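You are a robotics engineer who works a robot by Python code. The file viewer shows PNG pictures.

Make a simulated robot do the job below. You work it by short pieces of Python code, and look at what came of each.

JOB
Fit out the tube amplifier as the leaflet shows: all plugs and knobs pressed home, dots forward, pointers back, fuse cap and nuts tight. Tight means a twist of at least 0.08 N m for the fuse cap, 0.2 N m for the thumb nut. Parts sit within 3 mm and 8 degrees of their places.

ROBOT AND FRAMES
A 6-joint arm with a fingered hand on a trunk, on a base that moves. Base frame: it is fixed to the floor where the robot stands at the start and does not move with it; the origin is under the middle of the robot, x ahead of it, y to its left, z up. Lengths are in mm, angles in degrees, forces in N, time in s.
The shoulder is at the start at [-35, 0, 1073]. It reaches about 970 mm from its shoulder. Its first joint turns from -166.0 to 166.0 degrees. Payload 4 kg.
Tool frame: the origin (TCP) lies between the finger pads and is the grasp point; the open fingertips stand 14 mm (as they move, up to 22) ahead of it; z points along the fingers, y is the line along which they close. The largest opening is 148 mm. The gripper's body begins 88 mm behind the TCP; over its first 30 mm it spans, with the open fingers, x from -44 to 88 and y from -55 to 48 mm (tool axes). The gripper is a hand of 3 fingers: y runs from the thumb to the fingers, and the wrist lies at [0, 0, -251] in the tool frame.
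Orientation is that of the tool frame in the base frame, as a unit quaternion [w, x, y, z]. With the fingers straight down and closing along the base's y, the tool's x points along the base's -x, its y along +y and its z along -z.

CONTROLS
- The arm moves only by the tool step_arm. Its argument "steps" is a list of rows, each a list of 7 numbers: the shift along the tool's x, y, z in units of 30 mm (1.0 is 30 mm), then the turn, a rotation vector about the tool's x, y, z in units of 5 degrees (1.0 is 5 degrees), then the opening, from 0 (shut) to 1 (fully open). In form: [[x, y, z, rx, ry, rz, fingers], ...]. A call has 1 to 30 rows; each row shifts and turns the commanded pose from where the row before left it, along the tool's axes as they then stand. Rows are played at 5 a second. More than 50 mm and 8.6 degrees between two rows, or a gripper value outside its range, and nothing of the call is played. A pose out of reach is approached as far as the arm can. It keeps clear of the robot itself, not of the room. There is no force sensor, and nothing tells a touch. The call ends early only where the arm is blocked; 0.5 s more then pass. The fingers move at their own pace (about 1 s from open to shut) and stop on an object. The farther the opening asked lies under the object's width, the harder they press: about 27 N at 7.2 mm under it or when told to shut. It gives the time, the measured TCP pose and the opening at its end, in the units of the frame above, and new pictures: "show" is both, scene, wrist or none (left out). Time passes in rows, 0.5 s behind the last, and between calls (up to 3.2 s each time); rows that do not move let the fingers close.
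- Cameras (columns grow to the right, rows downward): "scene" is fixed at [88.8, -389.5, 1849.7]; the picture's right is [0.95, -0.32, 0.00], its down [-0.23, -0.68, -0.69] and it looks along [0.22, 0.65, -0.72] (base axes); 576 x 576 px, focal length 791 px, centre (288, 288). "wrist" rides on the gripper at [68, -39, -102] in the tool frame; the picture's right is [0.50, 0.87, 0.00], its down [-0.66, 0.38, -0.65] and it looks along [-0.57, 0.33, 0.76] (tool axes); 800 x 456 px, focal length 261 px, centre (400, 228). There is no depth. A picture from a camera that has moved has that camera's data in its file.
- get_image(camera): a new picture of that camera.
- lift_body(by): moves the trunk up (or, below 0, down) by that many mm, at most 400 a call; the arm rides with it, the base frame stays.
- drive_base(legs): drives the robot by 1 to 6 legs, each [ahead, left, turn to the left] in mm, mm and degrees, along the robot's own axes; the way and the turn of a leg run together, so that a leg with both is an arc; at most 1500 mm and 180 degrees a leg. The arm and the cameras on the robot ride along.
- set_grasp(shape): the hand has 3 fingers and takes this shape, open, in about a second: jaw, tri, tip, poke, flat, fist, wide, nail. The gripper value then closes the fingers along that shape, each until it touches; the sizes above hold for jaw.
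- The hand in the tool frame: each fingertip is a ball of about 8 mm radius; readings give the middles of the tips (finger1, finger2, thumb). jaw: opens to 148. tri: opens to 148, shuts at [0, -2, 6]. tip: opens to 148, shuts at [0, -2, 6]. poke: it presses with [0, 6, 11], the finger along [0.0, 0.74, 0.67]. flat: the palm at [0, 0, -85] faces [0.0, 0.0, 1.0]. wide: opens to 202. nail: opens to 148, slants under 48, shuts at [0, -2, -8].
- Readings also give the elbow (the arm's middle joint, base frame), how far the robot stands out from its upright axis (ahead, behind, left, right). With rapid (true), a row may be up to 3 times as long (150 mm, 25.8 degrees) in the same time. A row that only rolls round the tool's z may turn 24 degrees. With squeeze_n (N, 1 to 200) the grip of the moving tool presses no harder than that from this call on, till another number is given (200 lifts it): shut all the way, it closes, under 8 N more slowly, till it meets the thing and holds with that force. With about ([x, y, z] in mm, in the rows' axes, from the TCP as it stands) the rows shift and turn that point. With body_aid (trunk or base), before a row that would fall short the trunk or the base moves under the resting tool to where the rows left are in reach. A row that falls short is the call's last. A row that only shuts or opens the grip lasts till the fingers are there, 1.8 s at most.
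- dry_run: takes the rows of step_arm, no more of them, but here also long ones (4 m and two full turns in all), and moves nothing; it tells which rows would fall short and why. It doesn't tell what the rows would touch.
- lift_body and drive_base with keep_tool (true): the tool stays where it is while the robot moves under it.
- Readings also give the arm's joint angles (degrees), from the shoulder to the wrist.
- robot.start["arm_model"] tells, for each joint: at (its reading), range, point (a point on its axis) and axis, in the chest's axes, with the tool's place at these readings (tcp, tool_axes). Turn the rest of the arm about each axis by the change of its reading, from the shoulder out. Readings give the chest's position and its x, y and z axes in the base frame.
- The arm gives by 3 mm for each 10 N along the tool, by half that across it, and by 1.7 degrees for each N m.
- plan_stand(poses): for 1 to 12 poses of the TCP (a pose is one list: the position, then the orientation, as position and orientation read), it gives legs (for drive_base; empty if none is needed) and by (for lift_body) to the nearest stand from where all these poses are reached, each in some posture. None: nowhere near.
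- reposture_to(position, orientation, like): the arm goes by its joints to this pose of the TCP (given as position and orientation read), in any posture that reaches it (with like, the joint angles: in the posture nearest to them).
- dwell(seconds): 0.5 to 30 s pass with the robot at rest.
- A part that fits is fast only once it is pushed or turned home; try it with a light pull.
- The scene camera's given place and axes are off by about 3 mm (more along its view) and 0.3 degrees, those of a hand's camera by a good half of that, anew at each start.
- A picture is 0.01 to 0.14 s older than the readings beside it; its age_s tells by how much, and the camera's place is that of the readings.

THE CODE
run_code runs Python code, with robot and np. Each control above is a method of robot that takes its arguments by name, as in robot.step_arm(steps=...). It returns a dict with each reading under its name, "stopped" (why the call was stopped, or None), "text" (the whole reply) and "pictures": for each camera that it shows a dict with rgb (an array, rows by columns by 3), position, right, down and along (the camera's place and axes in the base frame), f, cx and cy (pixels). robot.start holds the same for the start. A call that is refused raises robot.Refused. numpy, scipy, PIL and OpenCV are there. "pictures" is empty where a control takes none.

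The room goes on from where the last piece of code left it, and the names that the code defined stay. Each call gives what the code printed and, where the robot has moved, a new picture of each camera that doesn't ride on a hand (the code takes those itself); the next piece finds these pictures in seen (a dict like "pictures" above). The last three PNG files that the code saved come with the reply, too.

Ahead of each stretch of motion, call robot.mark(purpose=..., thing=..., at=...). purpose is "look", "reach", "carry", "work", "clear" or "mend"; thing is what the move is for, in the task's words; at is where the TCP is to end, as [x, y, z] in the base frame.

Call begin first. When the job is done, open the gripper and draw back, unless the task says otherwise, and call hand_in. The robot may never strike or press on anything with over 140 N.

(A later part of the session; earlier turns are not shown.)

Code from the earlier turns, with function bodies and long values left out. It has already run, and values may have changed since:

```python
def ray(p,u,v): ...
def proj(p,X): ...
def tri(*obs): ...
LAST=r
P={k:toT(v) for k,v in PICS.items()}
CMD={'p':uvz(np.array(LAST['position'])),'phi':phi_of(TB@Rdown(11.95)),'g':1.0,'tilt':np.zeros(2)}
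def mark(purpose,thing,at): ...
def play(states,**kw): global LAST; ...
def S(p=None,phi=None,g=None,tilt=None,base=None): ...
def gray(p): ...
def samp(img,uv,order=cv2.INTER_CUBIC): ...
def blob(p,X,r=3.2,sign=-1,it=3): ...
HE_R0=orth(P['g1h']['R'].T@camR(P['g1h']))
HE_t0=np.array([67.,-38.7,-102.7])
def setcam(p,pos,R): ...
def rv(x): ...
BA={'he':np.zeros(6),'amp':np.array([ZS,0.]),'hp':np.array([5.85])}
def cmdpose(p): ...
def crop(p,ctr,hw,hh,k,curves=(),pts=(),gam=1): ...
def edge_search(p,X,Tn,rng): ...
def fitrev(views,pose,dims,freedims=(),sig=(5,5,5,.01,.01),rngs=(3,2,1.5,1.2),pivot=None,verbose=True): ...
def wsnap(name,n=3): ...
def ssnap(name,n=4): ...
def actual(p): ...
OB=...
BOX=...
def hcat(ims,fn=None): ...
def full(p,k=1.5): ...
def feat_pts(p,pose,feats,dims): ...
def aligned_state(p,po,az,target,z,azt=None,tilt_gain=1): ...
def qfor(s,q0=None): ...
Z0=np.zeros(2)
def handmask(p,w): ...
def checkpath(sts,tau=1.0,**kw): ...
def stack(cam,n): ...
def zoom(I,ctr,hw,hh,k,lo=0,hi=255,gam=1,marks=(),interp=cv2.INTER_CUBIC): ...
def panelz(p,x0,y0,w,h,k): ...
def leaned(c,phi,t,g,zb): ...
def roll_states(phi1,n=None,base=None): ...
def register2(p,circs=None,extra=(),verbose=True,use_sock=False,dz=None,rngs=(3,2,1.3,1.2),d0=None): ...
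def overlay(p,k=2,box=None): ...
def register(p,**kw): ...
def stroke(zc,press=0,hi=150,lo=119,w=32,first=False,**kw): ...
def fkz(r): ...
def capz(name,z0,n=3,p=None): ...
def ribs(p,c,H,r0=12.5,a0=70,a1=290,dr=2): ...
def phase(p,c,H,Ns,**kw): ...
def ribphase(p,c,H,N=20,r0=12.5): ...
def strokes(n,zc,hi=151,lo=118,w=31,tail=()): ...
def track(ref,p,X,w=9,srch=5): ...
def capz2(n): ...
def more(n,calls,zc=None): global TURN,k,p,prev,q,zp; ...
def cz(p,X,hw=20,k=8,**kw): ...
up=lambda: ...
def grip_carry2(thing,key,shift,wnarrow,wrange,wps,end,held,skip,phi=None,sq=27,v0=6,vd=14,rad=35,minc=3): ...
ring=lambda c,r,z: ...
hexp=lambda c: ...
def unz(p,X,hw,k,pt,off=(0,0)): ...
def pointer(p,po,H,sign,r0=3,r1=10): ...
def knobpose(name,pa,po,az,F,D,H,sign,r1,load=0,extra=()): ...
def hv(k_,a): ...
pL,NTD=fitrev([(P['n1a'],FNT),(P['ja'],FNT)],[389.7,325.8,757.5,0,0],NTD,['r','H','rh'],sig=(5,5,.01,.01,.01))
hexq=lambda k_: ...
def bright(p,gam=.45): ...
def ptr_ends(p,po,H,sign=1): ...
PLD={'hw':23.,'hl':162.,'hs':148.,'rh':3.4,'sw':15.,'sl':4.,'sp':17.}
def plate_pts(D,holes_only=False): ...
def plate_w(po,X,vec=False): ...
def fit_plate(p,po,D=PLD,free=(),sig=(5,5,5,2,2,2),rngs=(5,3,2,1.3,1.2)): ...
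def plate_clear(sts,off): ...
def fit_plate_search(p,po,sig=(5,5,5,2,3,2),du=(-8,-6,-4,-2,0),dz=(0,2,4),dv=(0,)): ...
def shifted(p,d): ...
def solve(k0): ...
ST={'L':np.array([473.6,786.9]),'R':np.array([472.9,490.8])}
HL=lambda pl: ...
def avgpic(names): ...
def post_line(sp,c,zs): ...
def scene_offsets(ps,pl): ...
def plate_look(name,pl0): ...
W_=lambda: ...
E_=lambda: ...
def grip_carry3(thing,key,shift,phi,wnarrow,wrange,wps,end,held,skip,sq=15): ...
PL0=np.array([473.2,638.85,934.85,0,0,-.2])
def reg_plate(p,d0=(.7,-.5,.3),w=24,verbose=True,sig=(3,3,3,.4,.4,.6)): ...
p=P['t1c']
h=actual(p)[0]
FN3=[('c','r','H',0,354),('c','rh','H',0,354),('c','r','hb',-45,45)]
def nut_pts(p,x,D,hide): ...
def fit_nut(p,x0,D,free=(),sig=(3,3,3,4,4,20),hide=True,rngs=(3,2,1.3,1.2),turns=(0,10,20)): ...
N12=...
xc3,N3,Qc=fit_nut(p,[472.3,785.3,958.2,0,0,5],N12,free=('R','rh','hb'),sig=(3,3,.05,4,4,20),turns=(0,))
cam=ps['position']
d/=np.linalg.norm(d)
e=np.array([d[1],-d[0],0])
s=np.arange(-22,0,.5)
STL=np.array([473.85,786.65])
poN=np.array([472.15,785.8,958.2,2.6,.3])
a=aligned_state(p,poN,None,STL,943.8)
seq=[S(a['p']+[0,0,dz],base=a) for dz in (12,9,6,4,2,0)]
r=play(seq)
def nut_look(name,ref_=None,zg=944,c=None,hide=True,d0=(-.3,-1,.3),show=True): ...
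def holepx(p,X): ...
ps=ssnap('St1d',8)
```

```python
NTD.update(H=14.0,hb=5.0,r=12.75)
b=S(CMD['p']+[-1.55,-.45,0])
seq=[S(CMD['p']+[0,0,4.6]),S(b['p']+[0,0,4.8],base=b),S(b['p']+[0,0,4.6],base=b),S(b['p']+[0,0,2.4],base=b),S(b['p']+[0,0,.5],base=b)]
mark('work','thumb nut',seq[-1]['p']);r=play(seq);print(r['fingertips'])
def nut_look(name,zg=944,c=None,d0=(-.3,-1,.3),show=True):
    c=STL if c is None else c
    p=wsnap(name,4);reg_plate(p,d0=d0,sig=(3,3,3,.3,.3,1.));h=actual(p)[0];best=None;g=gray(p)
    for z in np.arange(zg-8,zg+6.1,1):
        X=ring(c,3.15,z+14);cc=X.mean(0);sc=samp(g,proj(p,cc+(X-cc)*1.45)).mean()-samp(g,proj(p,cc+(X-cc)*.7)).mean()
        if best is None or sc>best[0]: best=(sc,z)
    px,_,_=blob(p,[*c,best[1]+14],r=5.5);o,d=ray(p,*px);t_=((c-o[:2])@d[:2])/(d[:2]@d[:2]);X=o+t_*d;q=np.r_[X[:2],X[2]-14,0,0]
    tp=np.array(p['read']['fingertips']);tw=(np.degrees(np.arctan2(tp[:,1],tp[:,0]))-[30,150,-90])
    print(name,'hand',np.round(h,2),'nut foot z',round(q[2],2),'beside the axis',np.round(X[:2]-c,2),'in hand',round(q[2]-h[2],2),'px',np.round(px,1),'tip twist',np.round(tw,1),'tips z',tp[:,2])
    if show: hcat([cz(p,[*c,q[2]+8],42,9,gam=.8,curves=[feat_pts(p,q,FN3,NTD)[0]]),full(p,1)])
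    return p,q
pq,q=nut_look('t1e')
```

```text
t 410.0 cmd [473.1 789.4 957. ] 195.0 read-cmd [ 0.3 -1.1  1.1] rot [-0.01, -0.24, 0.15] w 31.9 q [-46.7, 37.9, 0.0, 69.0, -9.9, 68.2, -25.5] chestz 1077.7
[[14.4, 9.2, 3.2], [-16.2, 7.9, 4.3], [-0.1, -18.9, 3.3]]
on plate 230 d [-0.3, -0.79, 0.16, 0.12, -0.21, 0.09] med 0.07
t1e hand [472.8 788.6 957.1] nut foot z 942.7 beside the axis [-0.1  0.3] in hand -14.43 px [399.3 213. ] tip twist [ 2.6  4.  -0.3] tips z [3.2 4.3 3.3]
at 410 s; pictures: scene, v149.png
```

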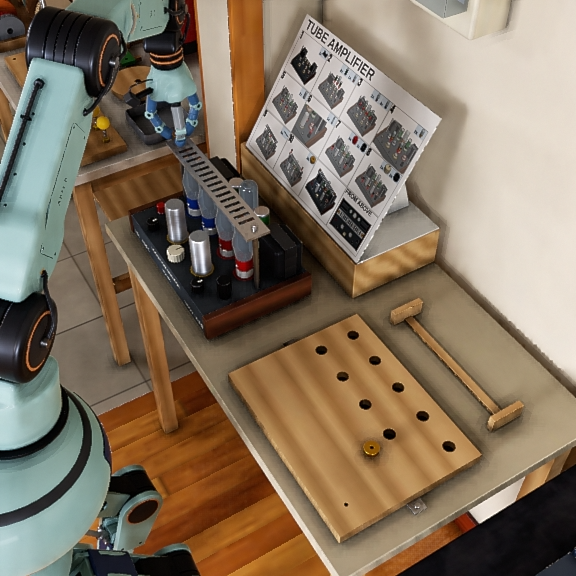

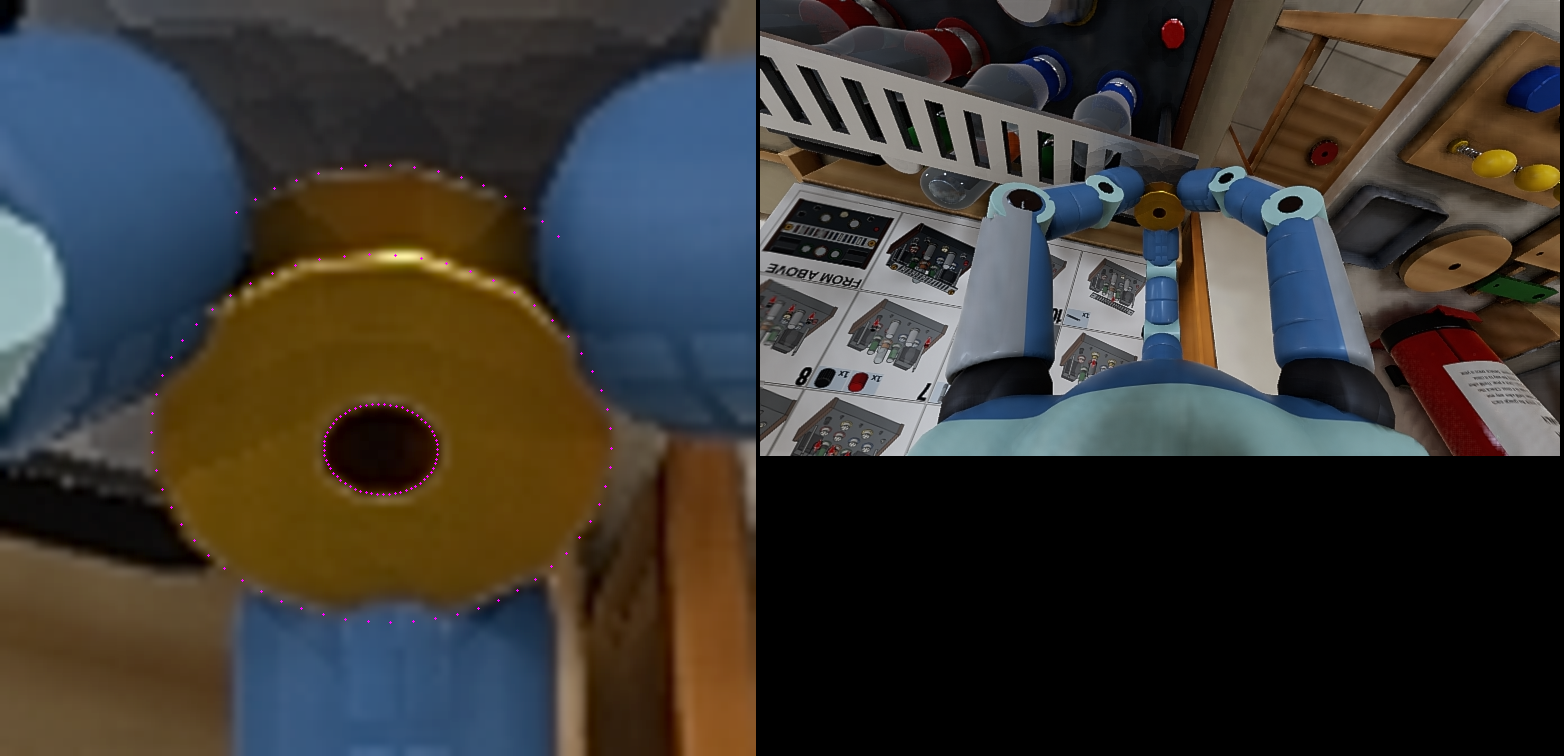

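```python
x_,y_,z_=CMD['p'];r=play([S([x_,y_-.1,z_-d]) for d in (2.3,4.6)]);print(r['fingertips'])
pq,q=nut_look('t1f',940,d0=(-.3,-.8,1.5))
```

```text
t 410.7 cmd [473.1 789.3 952.4] 195.0 read-cmd [ 0.3 -0.9  1.3] rot [0.13, -0.16, 0.03] w 31.8 q [-46.6, 38.0, 0.0, 69.4, -9.9, 67.7, -25.5] chestz 1077.7
[[14.4, 9.2, 3.2], [-15.8, 8.2, 3.3], [0.3, -19.2, 3.9]]
on plate 224 d [-0.59, -1.01, 1.26, 0.15, -0.27, 0.08] med 0.08
t1f hand [472.5 788.3 953.6] nut foot z 938.21 beside the axis [ 0.  -0.1] in hand -15.42 px [399.  212.4] tip twist [2.6 2.6 0.9] tips z [3.2 3.3 3.9]
at 411 s; pictures: scene, v150.png
```

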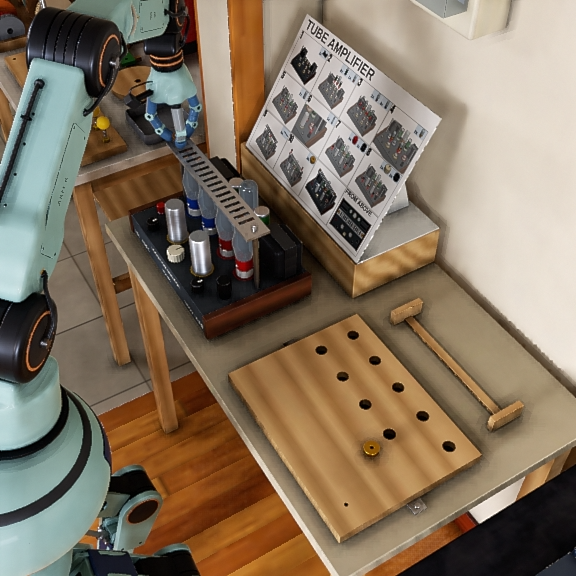

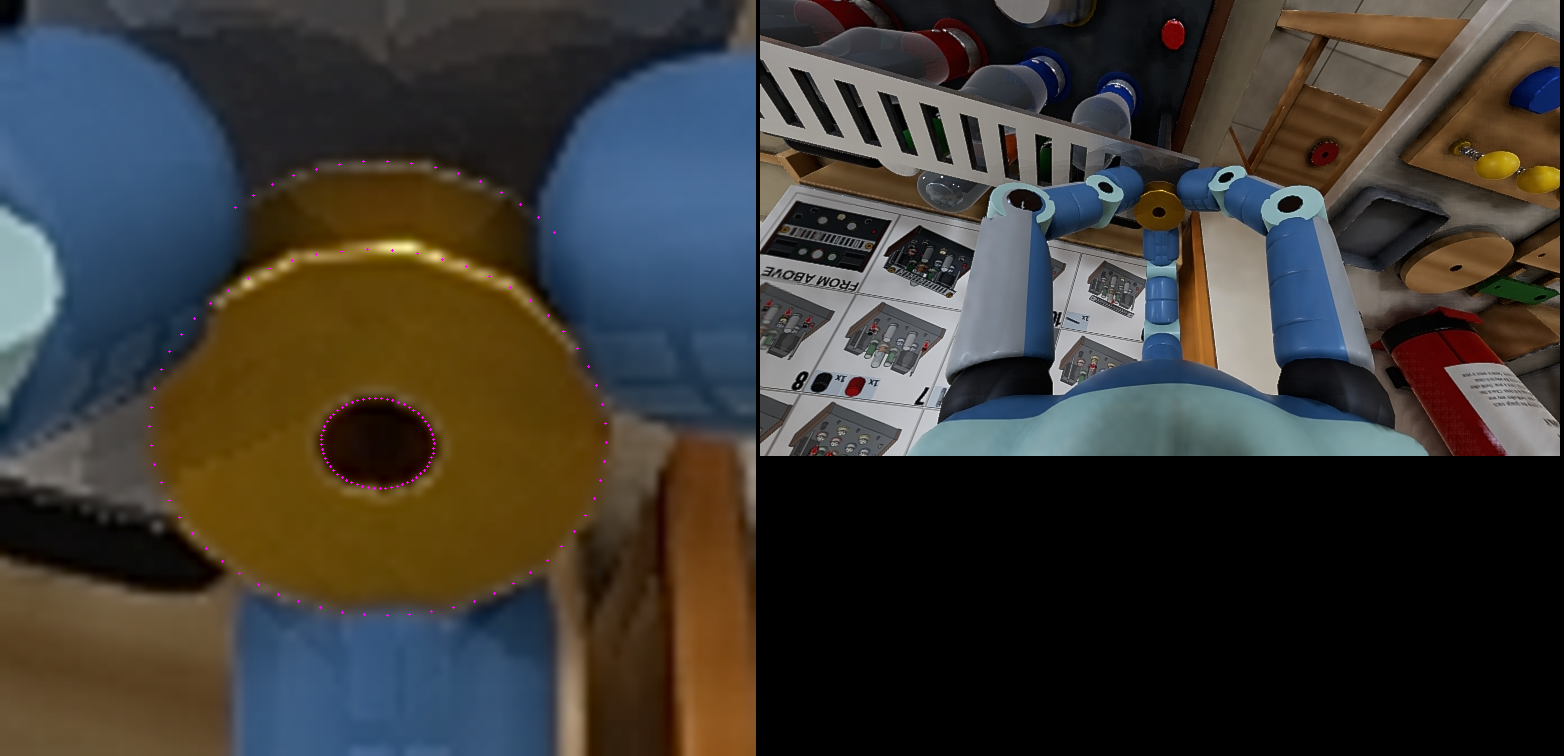

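```python
def turn_about(c,dphi,dz,step=8.4):
    n=int(np.ceil(abs(dphi)/step));out=[];p0=CMD['p'].copy();t0=np.r_[CMD['tilt'],0]
    for i in range(1,n+1):
        M=rv([0,0,dphi*i/n]);q_=np.r_[c,0]+M@(p0-np.r_[c,0]);q_[2]=p0[2]+dz*i/n;out.append(S(q_,CMD['phi']+dphi*i/n,tilt=(M@t0)[:2]))
    return out
CL=STL+[.5,.95]
print(LAST["joints allow a turn about the tool's z of"])
seq=turn_about(CL,-184,-.6);print(qfor(seq[-1],[-46,38,0,69,-10,68,160]))
mark('work','thumb nut',seq[-1]['p']);r=play(seq);print(r['fingertips'],r["joints allow a turn about the tool's z of"])
pq,q=nut_look('t1g',938,d0=(-.3,-.8,1.))
```

```text
[190.0, -140.0]
(array([-44.7,  35.7,   0. ,  73.8,  -5.5,  62. , 155. ]), np.float64(0.0))
t 415.5 cmd [475.5 785.8 951.8] 11.0 read-cmd [-1.   0.2  1.8] rot [-0.27, 0.18, 0.13] w 31.4 q [-44.5, 35.7, 0.0, 73.4, -5.4, 62.6, 154.7] chestz 1077.7
[[14.4, 9.2, 3.2], [-16.8, 7.9, 3.8], [-0.2, -19.9, 4.6]] [10.0, -320.0]
on plate 276 d [-0.13, -1.67, 1.55, -0.15, 0.07, 0.07] med 0.18
t1g hand [475.4 784.2 953.3] nut foot z 938.62 beside the axis [ 0.  -0.3] in hand -14.71 px [398.2 213.5] tip twist [ 2.6  4.8 -0.6] tips z [3.2 3.8 4.6]
at 416 s; pictures: scene, v151.png
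```

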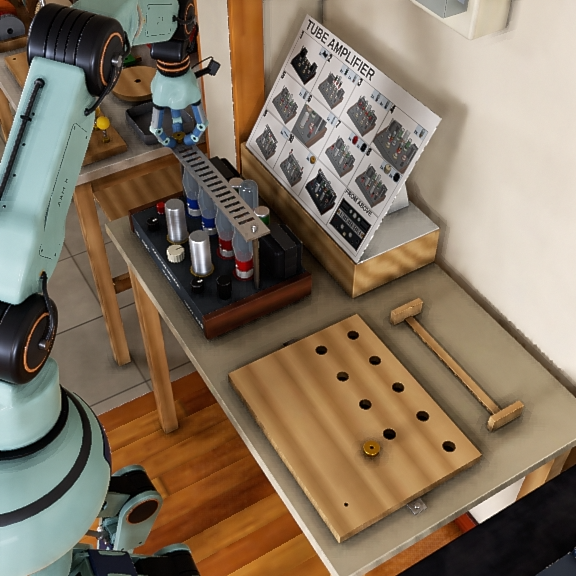

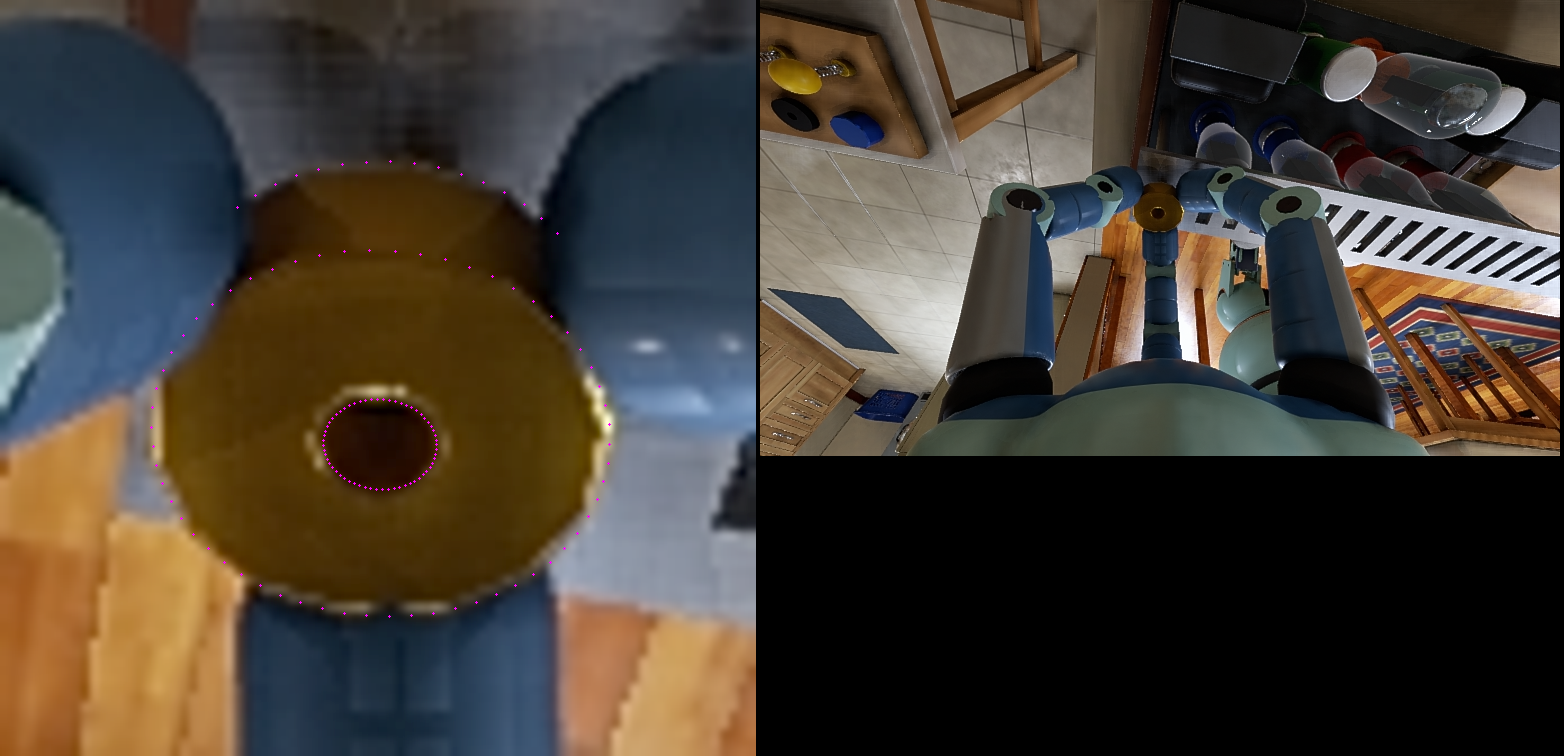

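```python
CL=np.array([474.2,787.85])
def long_stroke(c,zc,hi=311,lo=11,w=35):
    b=S(g=w/148);st_=[b]
    if np.abs(b['p']-[*c,zc]).max()>.05 or np.abs(b['tilt']).max()>.01:
        b=S([*c,zc],b['phi']+7,tilt=Z0,base=b);st_.append(b)
    r_=roll_states(hi,n=int(np.ceil((hi-b['phi'])/23.5)),base=b);st_+=r_;b=S(g=0,base=r_[-1]);st_.append(b)
    return st_+roll_states(lo,n=int(np.ceil((hi-lo)/23.5)),base=b)
seq=long_stroke(CL,952.0);print(len(seq),checkpath(seq[1:16],w=35,skip=['postL']))
mark('work','thumb nut',seq[-1]['p']);r=play(seq);print(r['fingertips'])
pq,q=nut_look('t1h',938,d0=(-.3,-1.3,.8))
```

```text
rows 15 clear [('guard', (1.9, [475.0, 786.0, 952.0])), ('b1', (23.5, [474.0, 788.0, 952.0]))]
29 1.9
t 422.2 cmd [474.2 787.9 952. ] 11.0 read-cmd [-1.8 -2.  -0.9] rot [0.03, 0.11, 0.01] w 29.4 q [-45.6, 36.8, 0.0, 71.8, -7.6, 64.9, 156.7] chestz 1077.7
[[14.8, 10.2, 3.5], [-13.7, 8.7, 4.6], [-0.2, -19.9, 4.6]]
on plate 299 d [-1.3, -2.65, -0.4, -0.11, 0.14, 0.11] med 0.17
t1h hand [472.9 785.2 951.6] nut foot z 938.18 beside the axis [ 0.1 -0.2] in hand -13.42 px [401.  211.5] tip twist [ 4.6 -2.4 -0.6] tips z [3.5 4.6 4.6]
at 422 s; pictures: scene, v152.png
```

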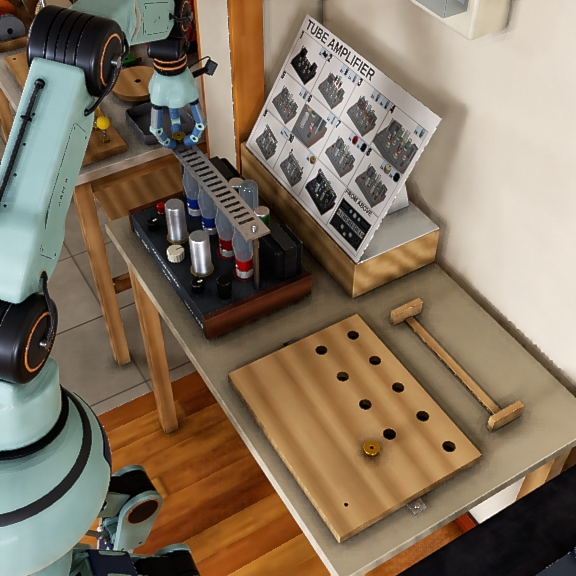

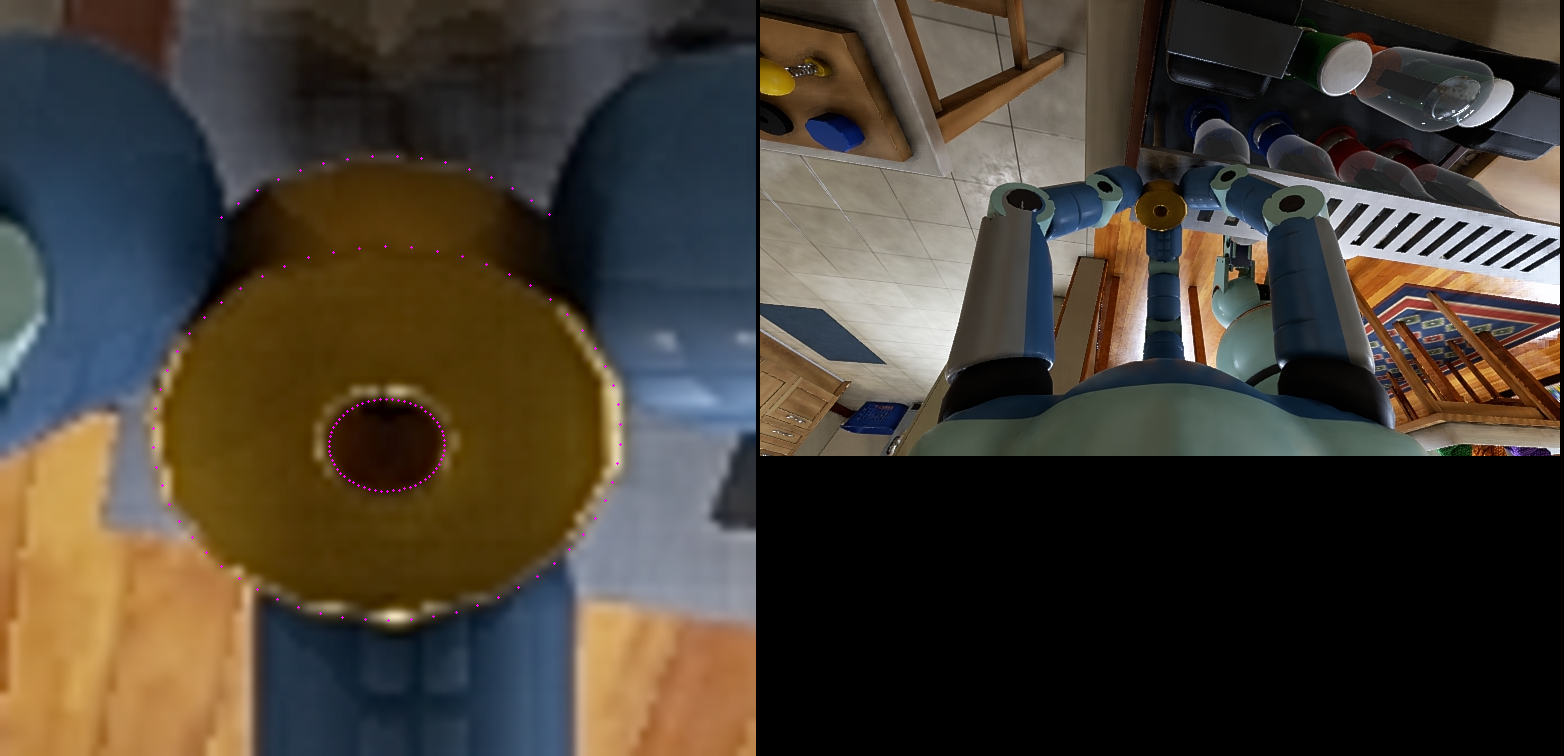

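```python
seq=long_stroke(CL,951.6);r=play(seq);print(r['fingertips'])
pq,q=nut_look('t1i',937,d0=(-1.,-2.3,0))
```

```text
t 429.4 cmd [474.2 787.9 951.6] 11.0 read-cmd [-1.5  0.  -0.2] rot [0.0, 0.0, 0.13] w 24.4 q [-45.7, 36.9, 0.0, 71.7, -7.6, 64.8, 156.8] chestz 1077.7
[[17.0, 9.1, 4.4], [-14.7, 7.7, 4.7], [0.1, -17.2, 4.4]]
on plate 289 d [-0.8, -0.88, -0.51, -0.07, 0.09, 0.14] med 0.18
t1i hand [473.4 787.  951.1] nut foot z 937.15 beside the axis [ 0.2 -0.7] in hand -13.94 px [405.3 212.2] tip twist [-1.8  2.4  0.3] tips z [4.4 4.7 4.4]
at 429 s; pictures: scene, v153.png
```

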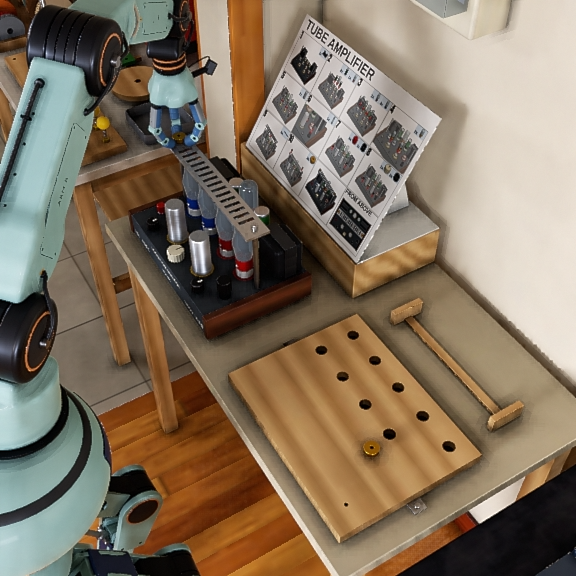

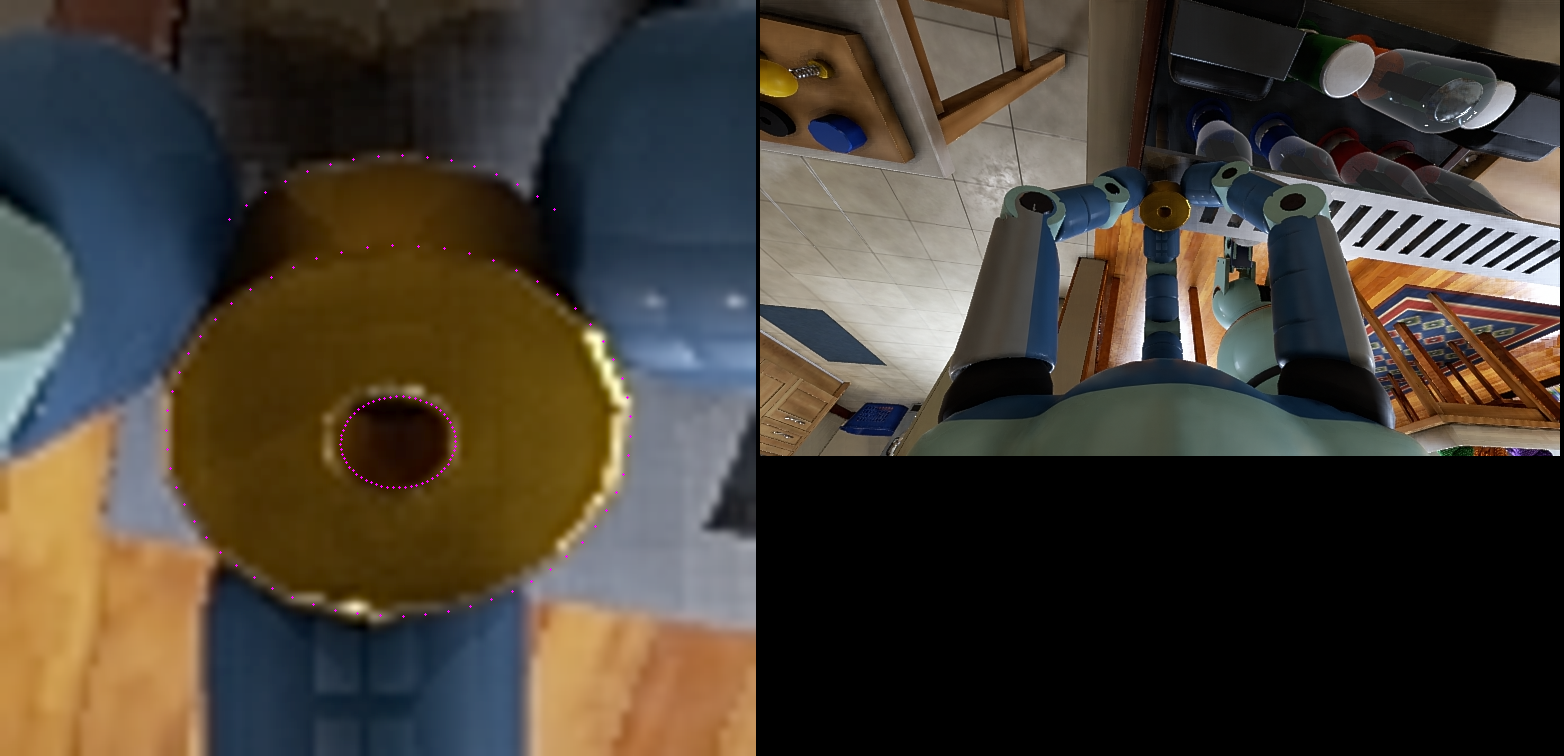

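```python
CL=np.array([474.4,787.6])
seq=long_stroke(CL,951.0);r=play(seq);print(r['fingertips'])
pq,q=nut_look('t1j',937,d0=(-.8,-1.3,0))
```

```text
t 441.6 cmd [474.4 787.6 951. ] 11.0 read-cmd [ 1.8 -4.1  1.9] rot [0.03, 0.11, -0.1] w 21.9 q [-45.3, 36.8, 0.0, 71.5, -7.5, 65.1, 156.6] chestz 1077.4
[[12.0, 0.8, 1.0], [2.5, 3.2, -0.1], [0.2, -11.0, -0.2]]
on plate 111 d [-0.63, -1.22, 0.67, -0.07, -0.55, 0.48] med 0.37
t1j hand [473.8 786.4 951.7] nut foot z 930.63 beside the axis [ 0.1 -0.2] in hand -21.04 px [402.8 204.4] tip twist [-26.2 -98.    1. ] tips z [ 1.  -0.1 -0.2]
at 442 s; pictures: scene, v154.png
```

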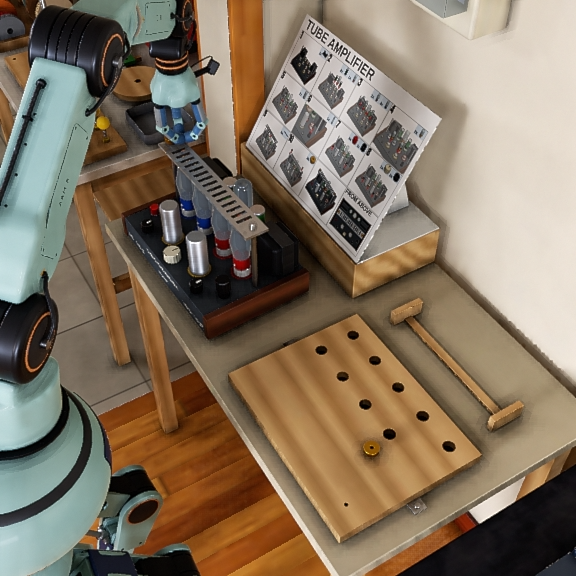

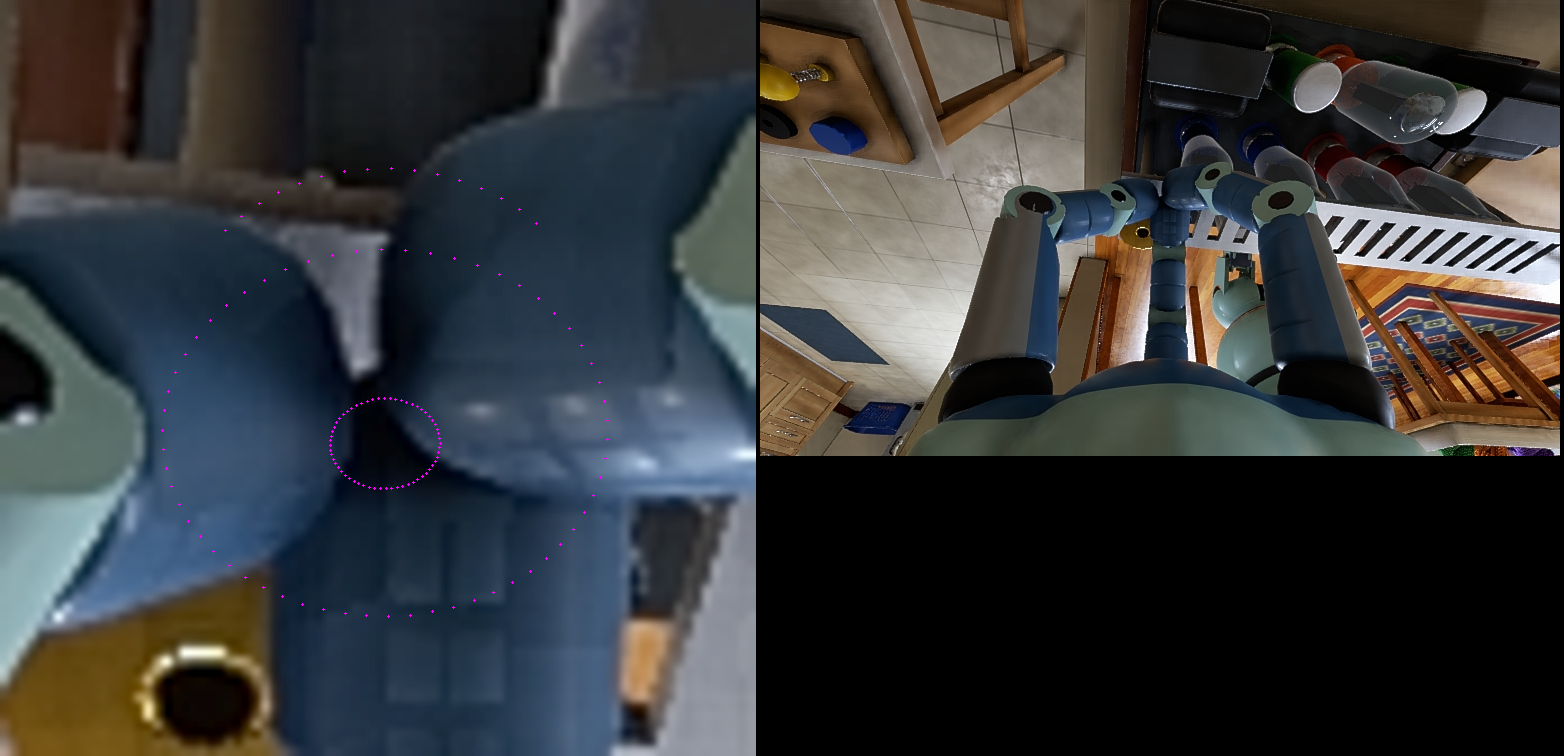

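```python
print(LAST['text'][:900])
ps=ssnap('St1j',8);p=P['t1j']
hcat([crop(P['St1d'],(215,225),110,115,3),crop(ps,(215,225),110,115,3)])
hcat([crop(p,(560,200),240,200,3)])
```

```text
time: 441.6
position: [296.8, 867.5, 952.9]
orientation: [0.0, 0.998, -0.057, -0.001]
width: 21.9
shape: jaw
fingertips: [[12.0, 0.8, 1.0], [2.5, 3.2, -0.1], [0.2, -11.0, -0.2]]
joint angles: [-45.3, 36.8, 0.0, 71.5, -7.5, 65.1, 156.6]
elbow: [128.2, 584.9, 1316.5]
joints allow a turn about the tool's z of: [10.0, -320.0]
trunk travel left (down, up): [-225.0, 92.0]
robot x, y, heading: [-19.7, 369.1, 12.0]
stands out: [518.0, 302.0, 485.0, 260.0]
chest position: [-82.4, 354.4, 1077.4]
chest axes: [[0.9644, 0.2037, -0.1687], [-0.2066, 0.9784, 0.0007], [0.1652, 0.0342, 0.9857]]
crop origin 105 110 k 3
crop origin 105 110 k 3
crop origin 320 0 k 3
at 442 s; pictures: v155.png, v156.png
```

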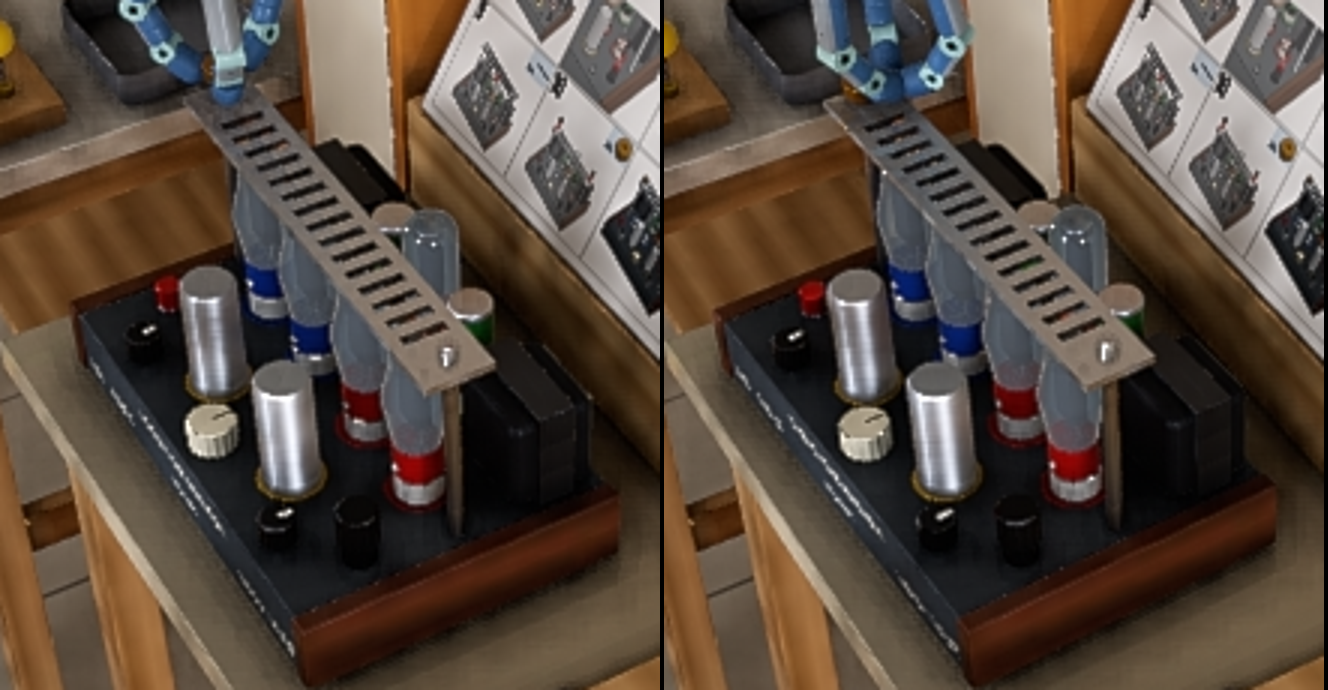

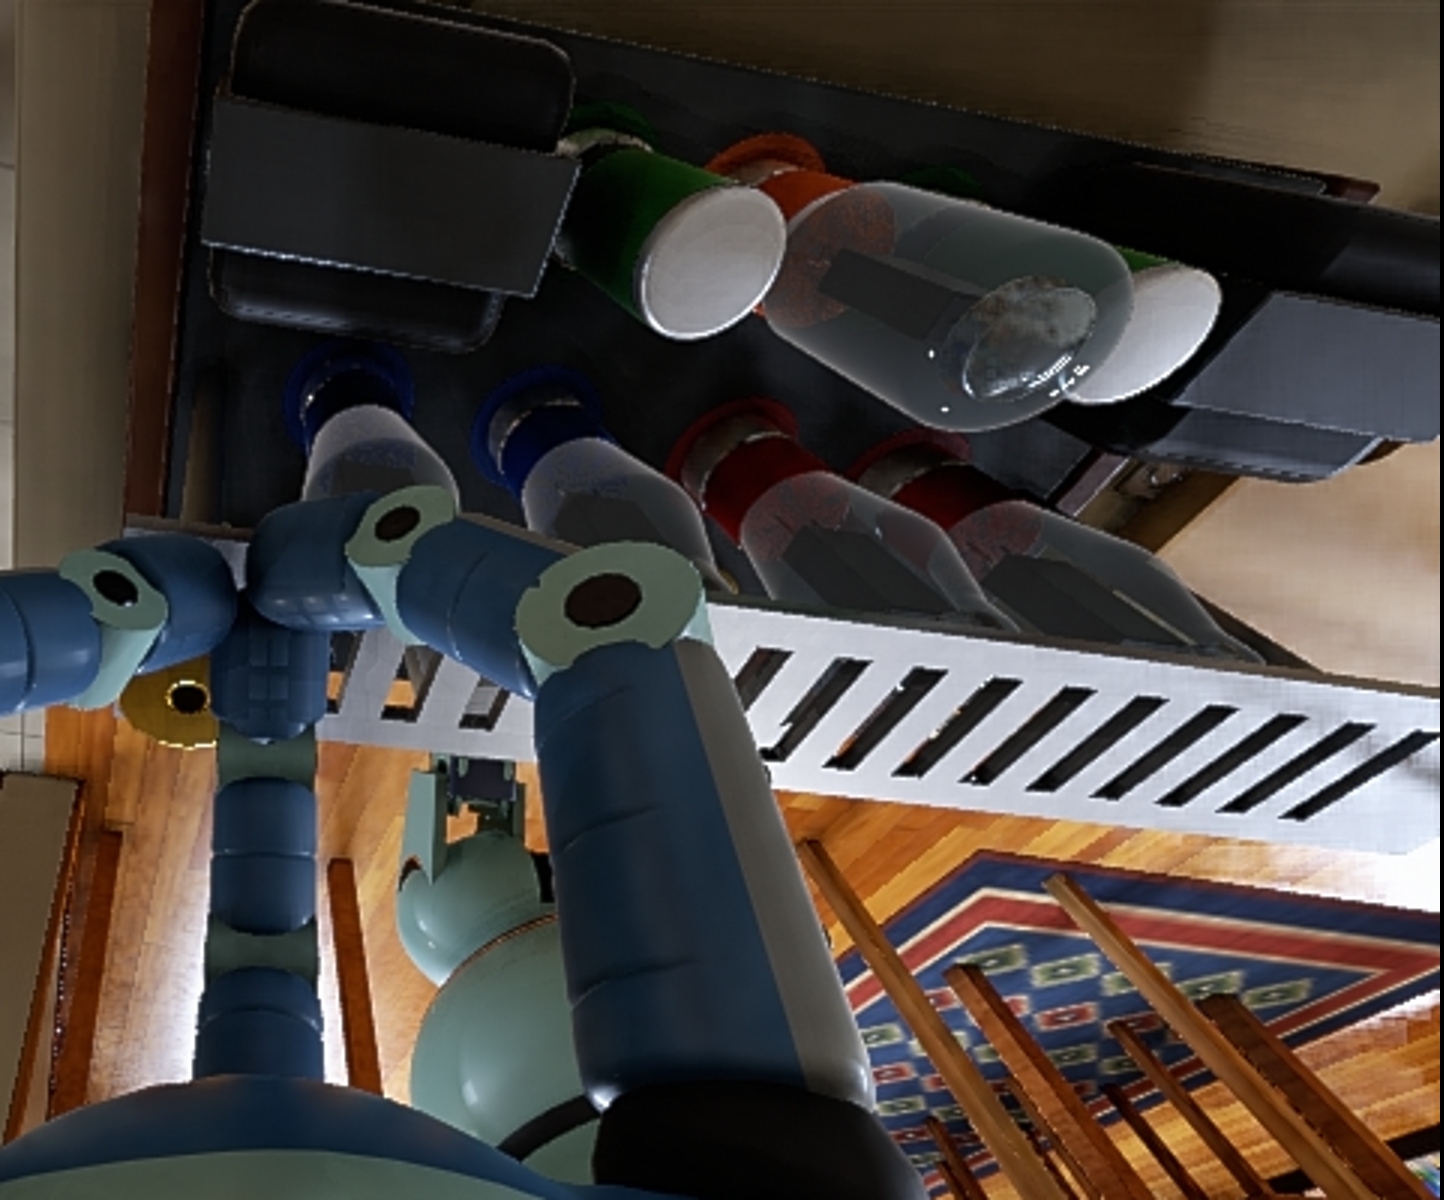

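```python
ps=P['St1j'];ps['mask']=np.zeros((576,800),bool);ps['mask'][:143,:]=True
def fit_plate_grid(p,base,sig,dus,dvs,dys,rngs=(4,3,2,1.3)):
    import io,contextlib;best=[]
    for a in dus:
        for b in dvs:
            for c in dys:
                with contextlib.redirect_stdout(io.StringIO()): x,_,Q=fit_plate(p,np.array(base)+[a,b,0,0,0,c],sig=sig,rngs=rngs)
                X,Tn,tag=plate_pts(PLD);W=plate_w(x,X);q,n,ok=edge_search(p,W,plate_w(x,Tn,True),1.2);best.append((int((ok&(np.abs(((proj(p,W)-q)*n).sum(1))<.45)).sum()),x))
    best.sort(key=lambda t:-t[0]);print([(b[0],np.round(b[1],1).tolist()) for b in best[:3]]);return fit_plate(p,best[0][1],sig=sig,rngs=(2,1.3,1.2))
ref_=P['St1d'];ref_['mask']=ps['mask'];s0,_,_=fit_plate(ref_,PL0,sig=(5,5,.01,.01,.01,2),rngs=(2,1.3,1.2))
s1,_,US=fit_plate_grid(ps,PL0+[-7,4,0,0,0,2.4],(5,5,.01,.01,.01,2),(-2,2),(-3,0,3),(-.5,.5))
PL1=PL0+(s1-s0);print('new pose by the scene',np.round(PL1,2),np.round(HL(PL1),1).tolist())
t,R=cmdpose(p);setcam(p,t+[1.5,-3.5,1.2]+R@(HE_t0+BA['he'][:3]),R@rv(BA['he'][3:])@HE_R0);handmask(p,10)
w1,_,UW=fit_plate_grid(p,PL1,(5,5,5,.5,.5,2),(-2,0,2),(-2,0,2),(0,));print(np.round(HL(w1),1).tolist())
hcat([crop(ps,(212,190),62,62,7,curves=[US]),crop(p,(580,215),220,80,2,curves=[UW])])
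```

```text
plate [473.72, 639.95, 934.85, -0.0, -0.0, -0.23] {} {np.str_('end'): (12, 0.09), np.str_('front'): (57, 0.19), np.str_('back'): (86, 0.16), np.str_('slot'): (234, 0.21), np.str_('hole'): (19, 0.33)}
[(349, [466.7, 645.1, 934.8, -0.0, -0.0, 2.3]), (348, [466.7, 645.1, 934.8, -0.0, -0.0, 2.3]), (348, [466.7, 645.1, 934.8, -0.0, -0.0, 2.3])]
plate [466.71, 645.07, 934.85, -0.0, -0.0, 2.3] {} {np.str_('end'): (14, 0.11), np.str_('front'): (45, 0.07), np.str_('back'): (87, 0.16), np.str_('slot'): (231, 0.26), np.str_('hole'): (26, 0.66)}
new pose by the scene [466.2 644.  934.9  -0.    0.    2.3] [[460.2, 791.8, 934.8], [472.2, 496.1, 934.9]]
[(289, [466.3, 644.3, 934.2, 0.0, -0.0, 2.5]), (289, [466.3, 644.4, 934.2, 0.0, -0.0, 2.5]), (288, [466.3, 644.3, 934.2, 0.0, -0.0, 2.5])]
plate [466.28, 644.38, 934.19, 0.02, -0.05, 2.49] {} {np.str_('end'): (2, 0.02), np.str_('front'): (63, 0.07), np.str_('back'): (54, 0.07), np.str_('slot'): (154, 0.19), np.str_('hole'): (2, 0.7)}
[[459.8, 792.2, 934.3], [472.7, 496.5, 934.1]]
crop origin 150 128 k 7
crop origin 360 135 k 2
at 442 s; pictures: v157.png
```

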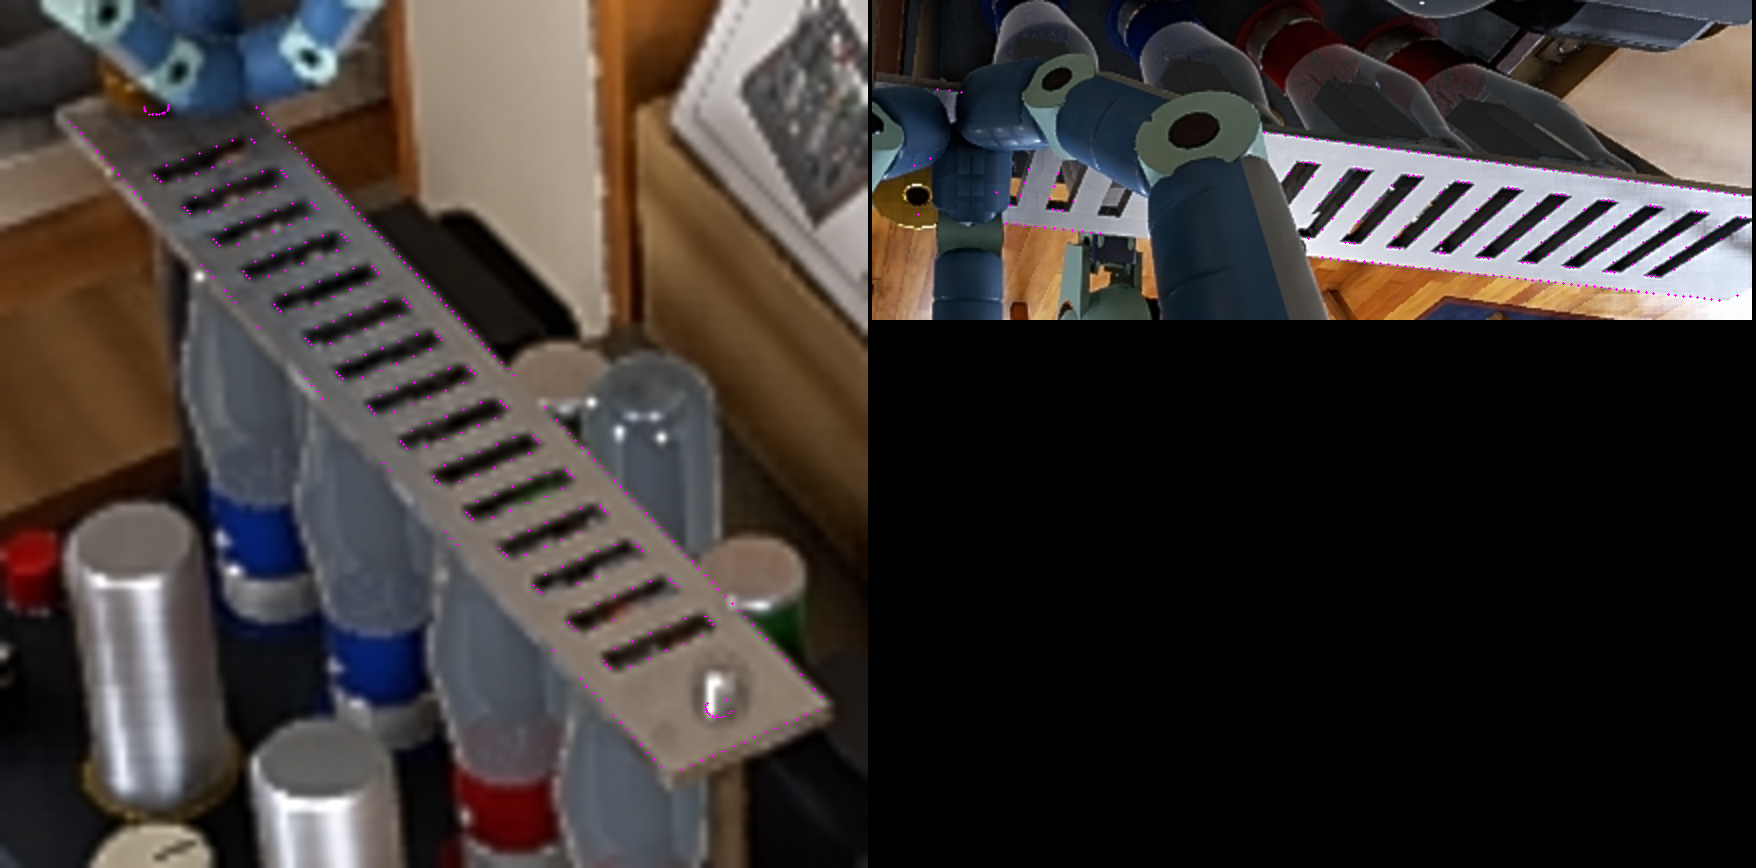

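```python
PLold=PL0.copy();PL0=np.array([466.2,644.1,934.85,0,0,2.4])
Mamp=rv([0,0,PL0[5]-PLold[5]]);mv=lambda c:(PL0[:3]+Mamp@(np.r_[c[0],c[1],934.85]-PLold[:3]))[:2]
STL=mv(np.array([473.85,786.55]));STR=mv(ST['R']);print(STL,STR)
for k_,v in list(OB.items()):
    if v[2]>400: OB[k_]=(v[0],*mv(v[1:3]),v[3])
BOX['guard']=([437,480,930],[496,807,935]);BOX['deck']=([343,478,740],[568,806,794.5])
for k_ in('trL','trL2','trR','trR2'):
    lo,hi=BOX[k_];BOX[k_]=([lo[0]-14,lo[1],lo[2]],[hi[0],hi[1]+9,hi[2]])
p=P['t1j'];reg_plate(p,d0=(1.5,-3.5,1.8),w=10,sig=(3,3,3,.3,.3,1.));print(actual(p)[0])
px,_,_=blob(p,[*STL,950],r=5.0);o,d=ray(p,*px);t_=((STL-o[:2])@d[:2])/(d[:2]@d[:2]);X=o+t_*d;print('nut top',X,'foot',X[2]-14)
q,_=fitrev([(p,[('c','rh','H',0,354),('c','r','H',170,260)])],[*STL,X[2]-14,0,0],NTD,sig=(.05,.05,5,.01,.01),rngs=(2,1.5,1.2))
hcat([cz(p,[*STL,948],36,11,gam=.7,curves=[feat_pts(p,q,FN3,NTD)[0]]),cz(ps,[*STL,945],18,20,gam=.7,curves=[ring(STL,12.8,q[2]+14),ring(STL,8,934.85)])])
```

```text
[460.1 791.7] [472.6 496.2]
on plate 272 d [1.65, -3.78, 1.79, -0.02, 0.05, -0.09] med 0.19
[476.  783.8 952.8]
nut top [460.2 791.  952.1] foot 938.131451934431
fit [460.15, 791.65, 938.02, 0.0, 0.0] {} med px [0.18] n [(70, 76)]
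at 442 s; pictures: v158.png
```

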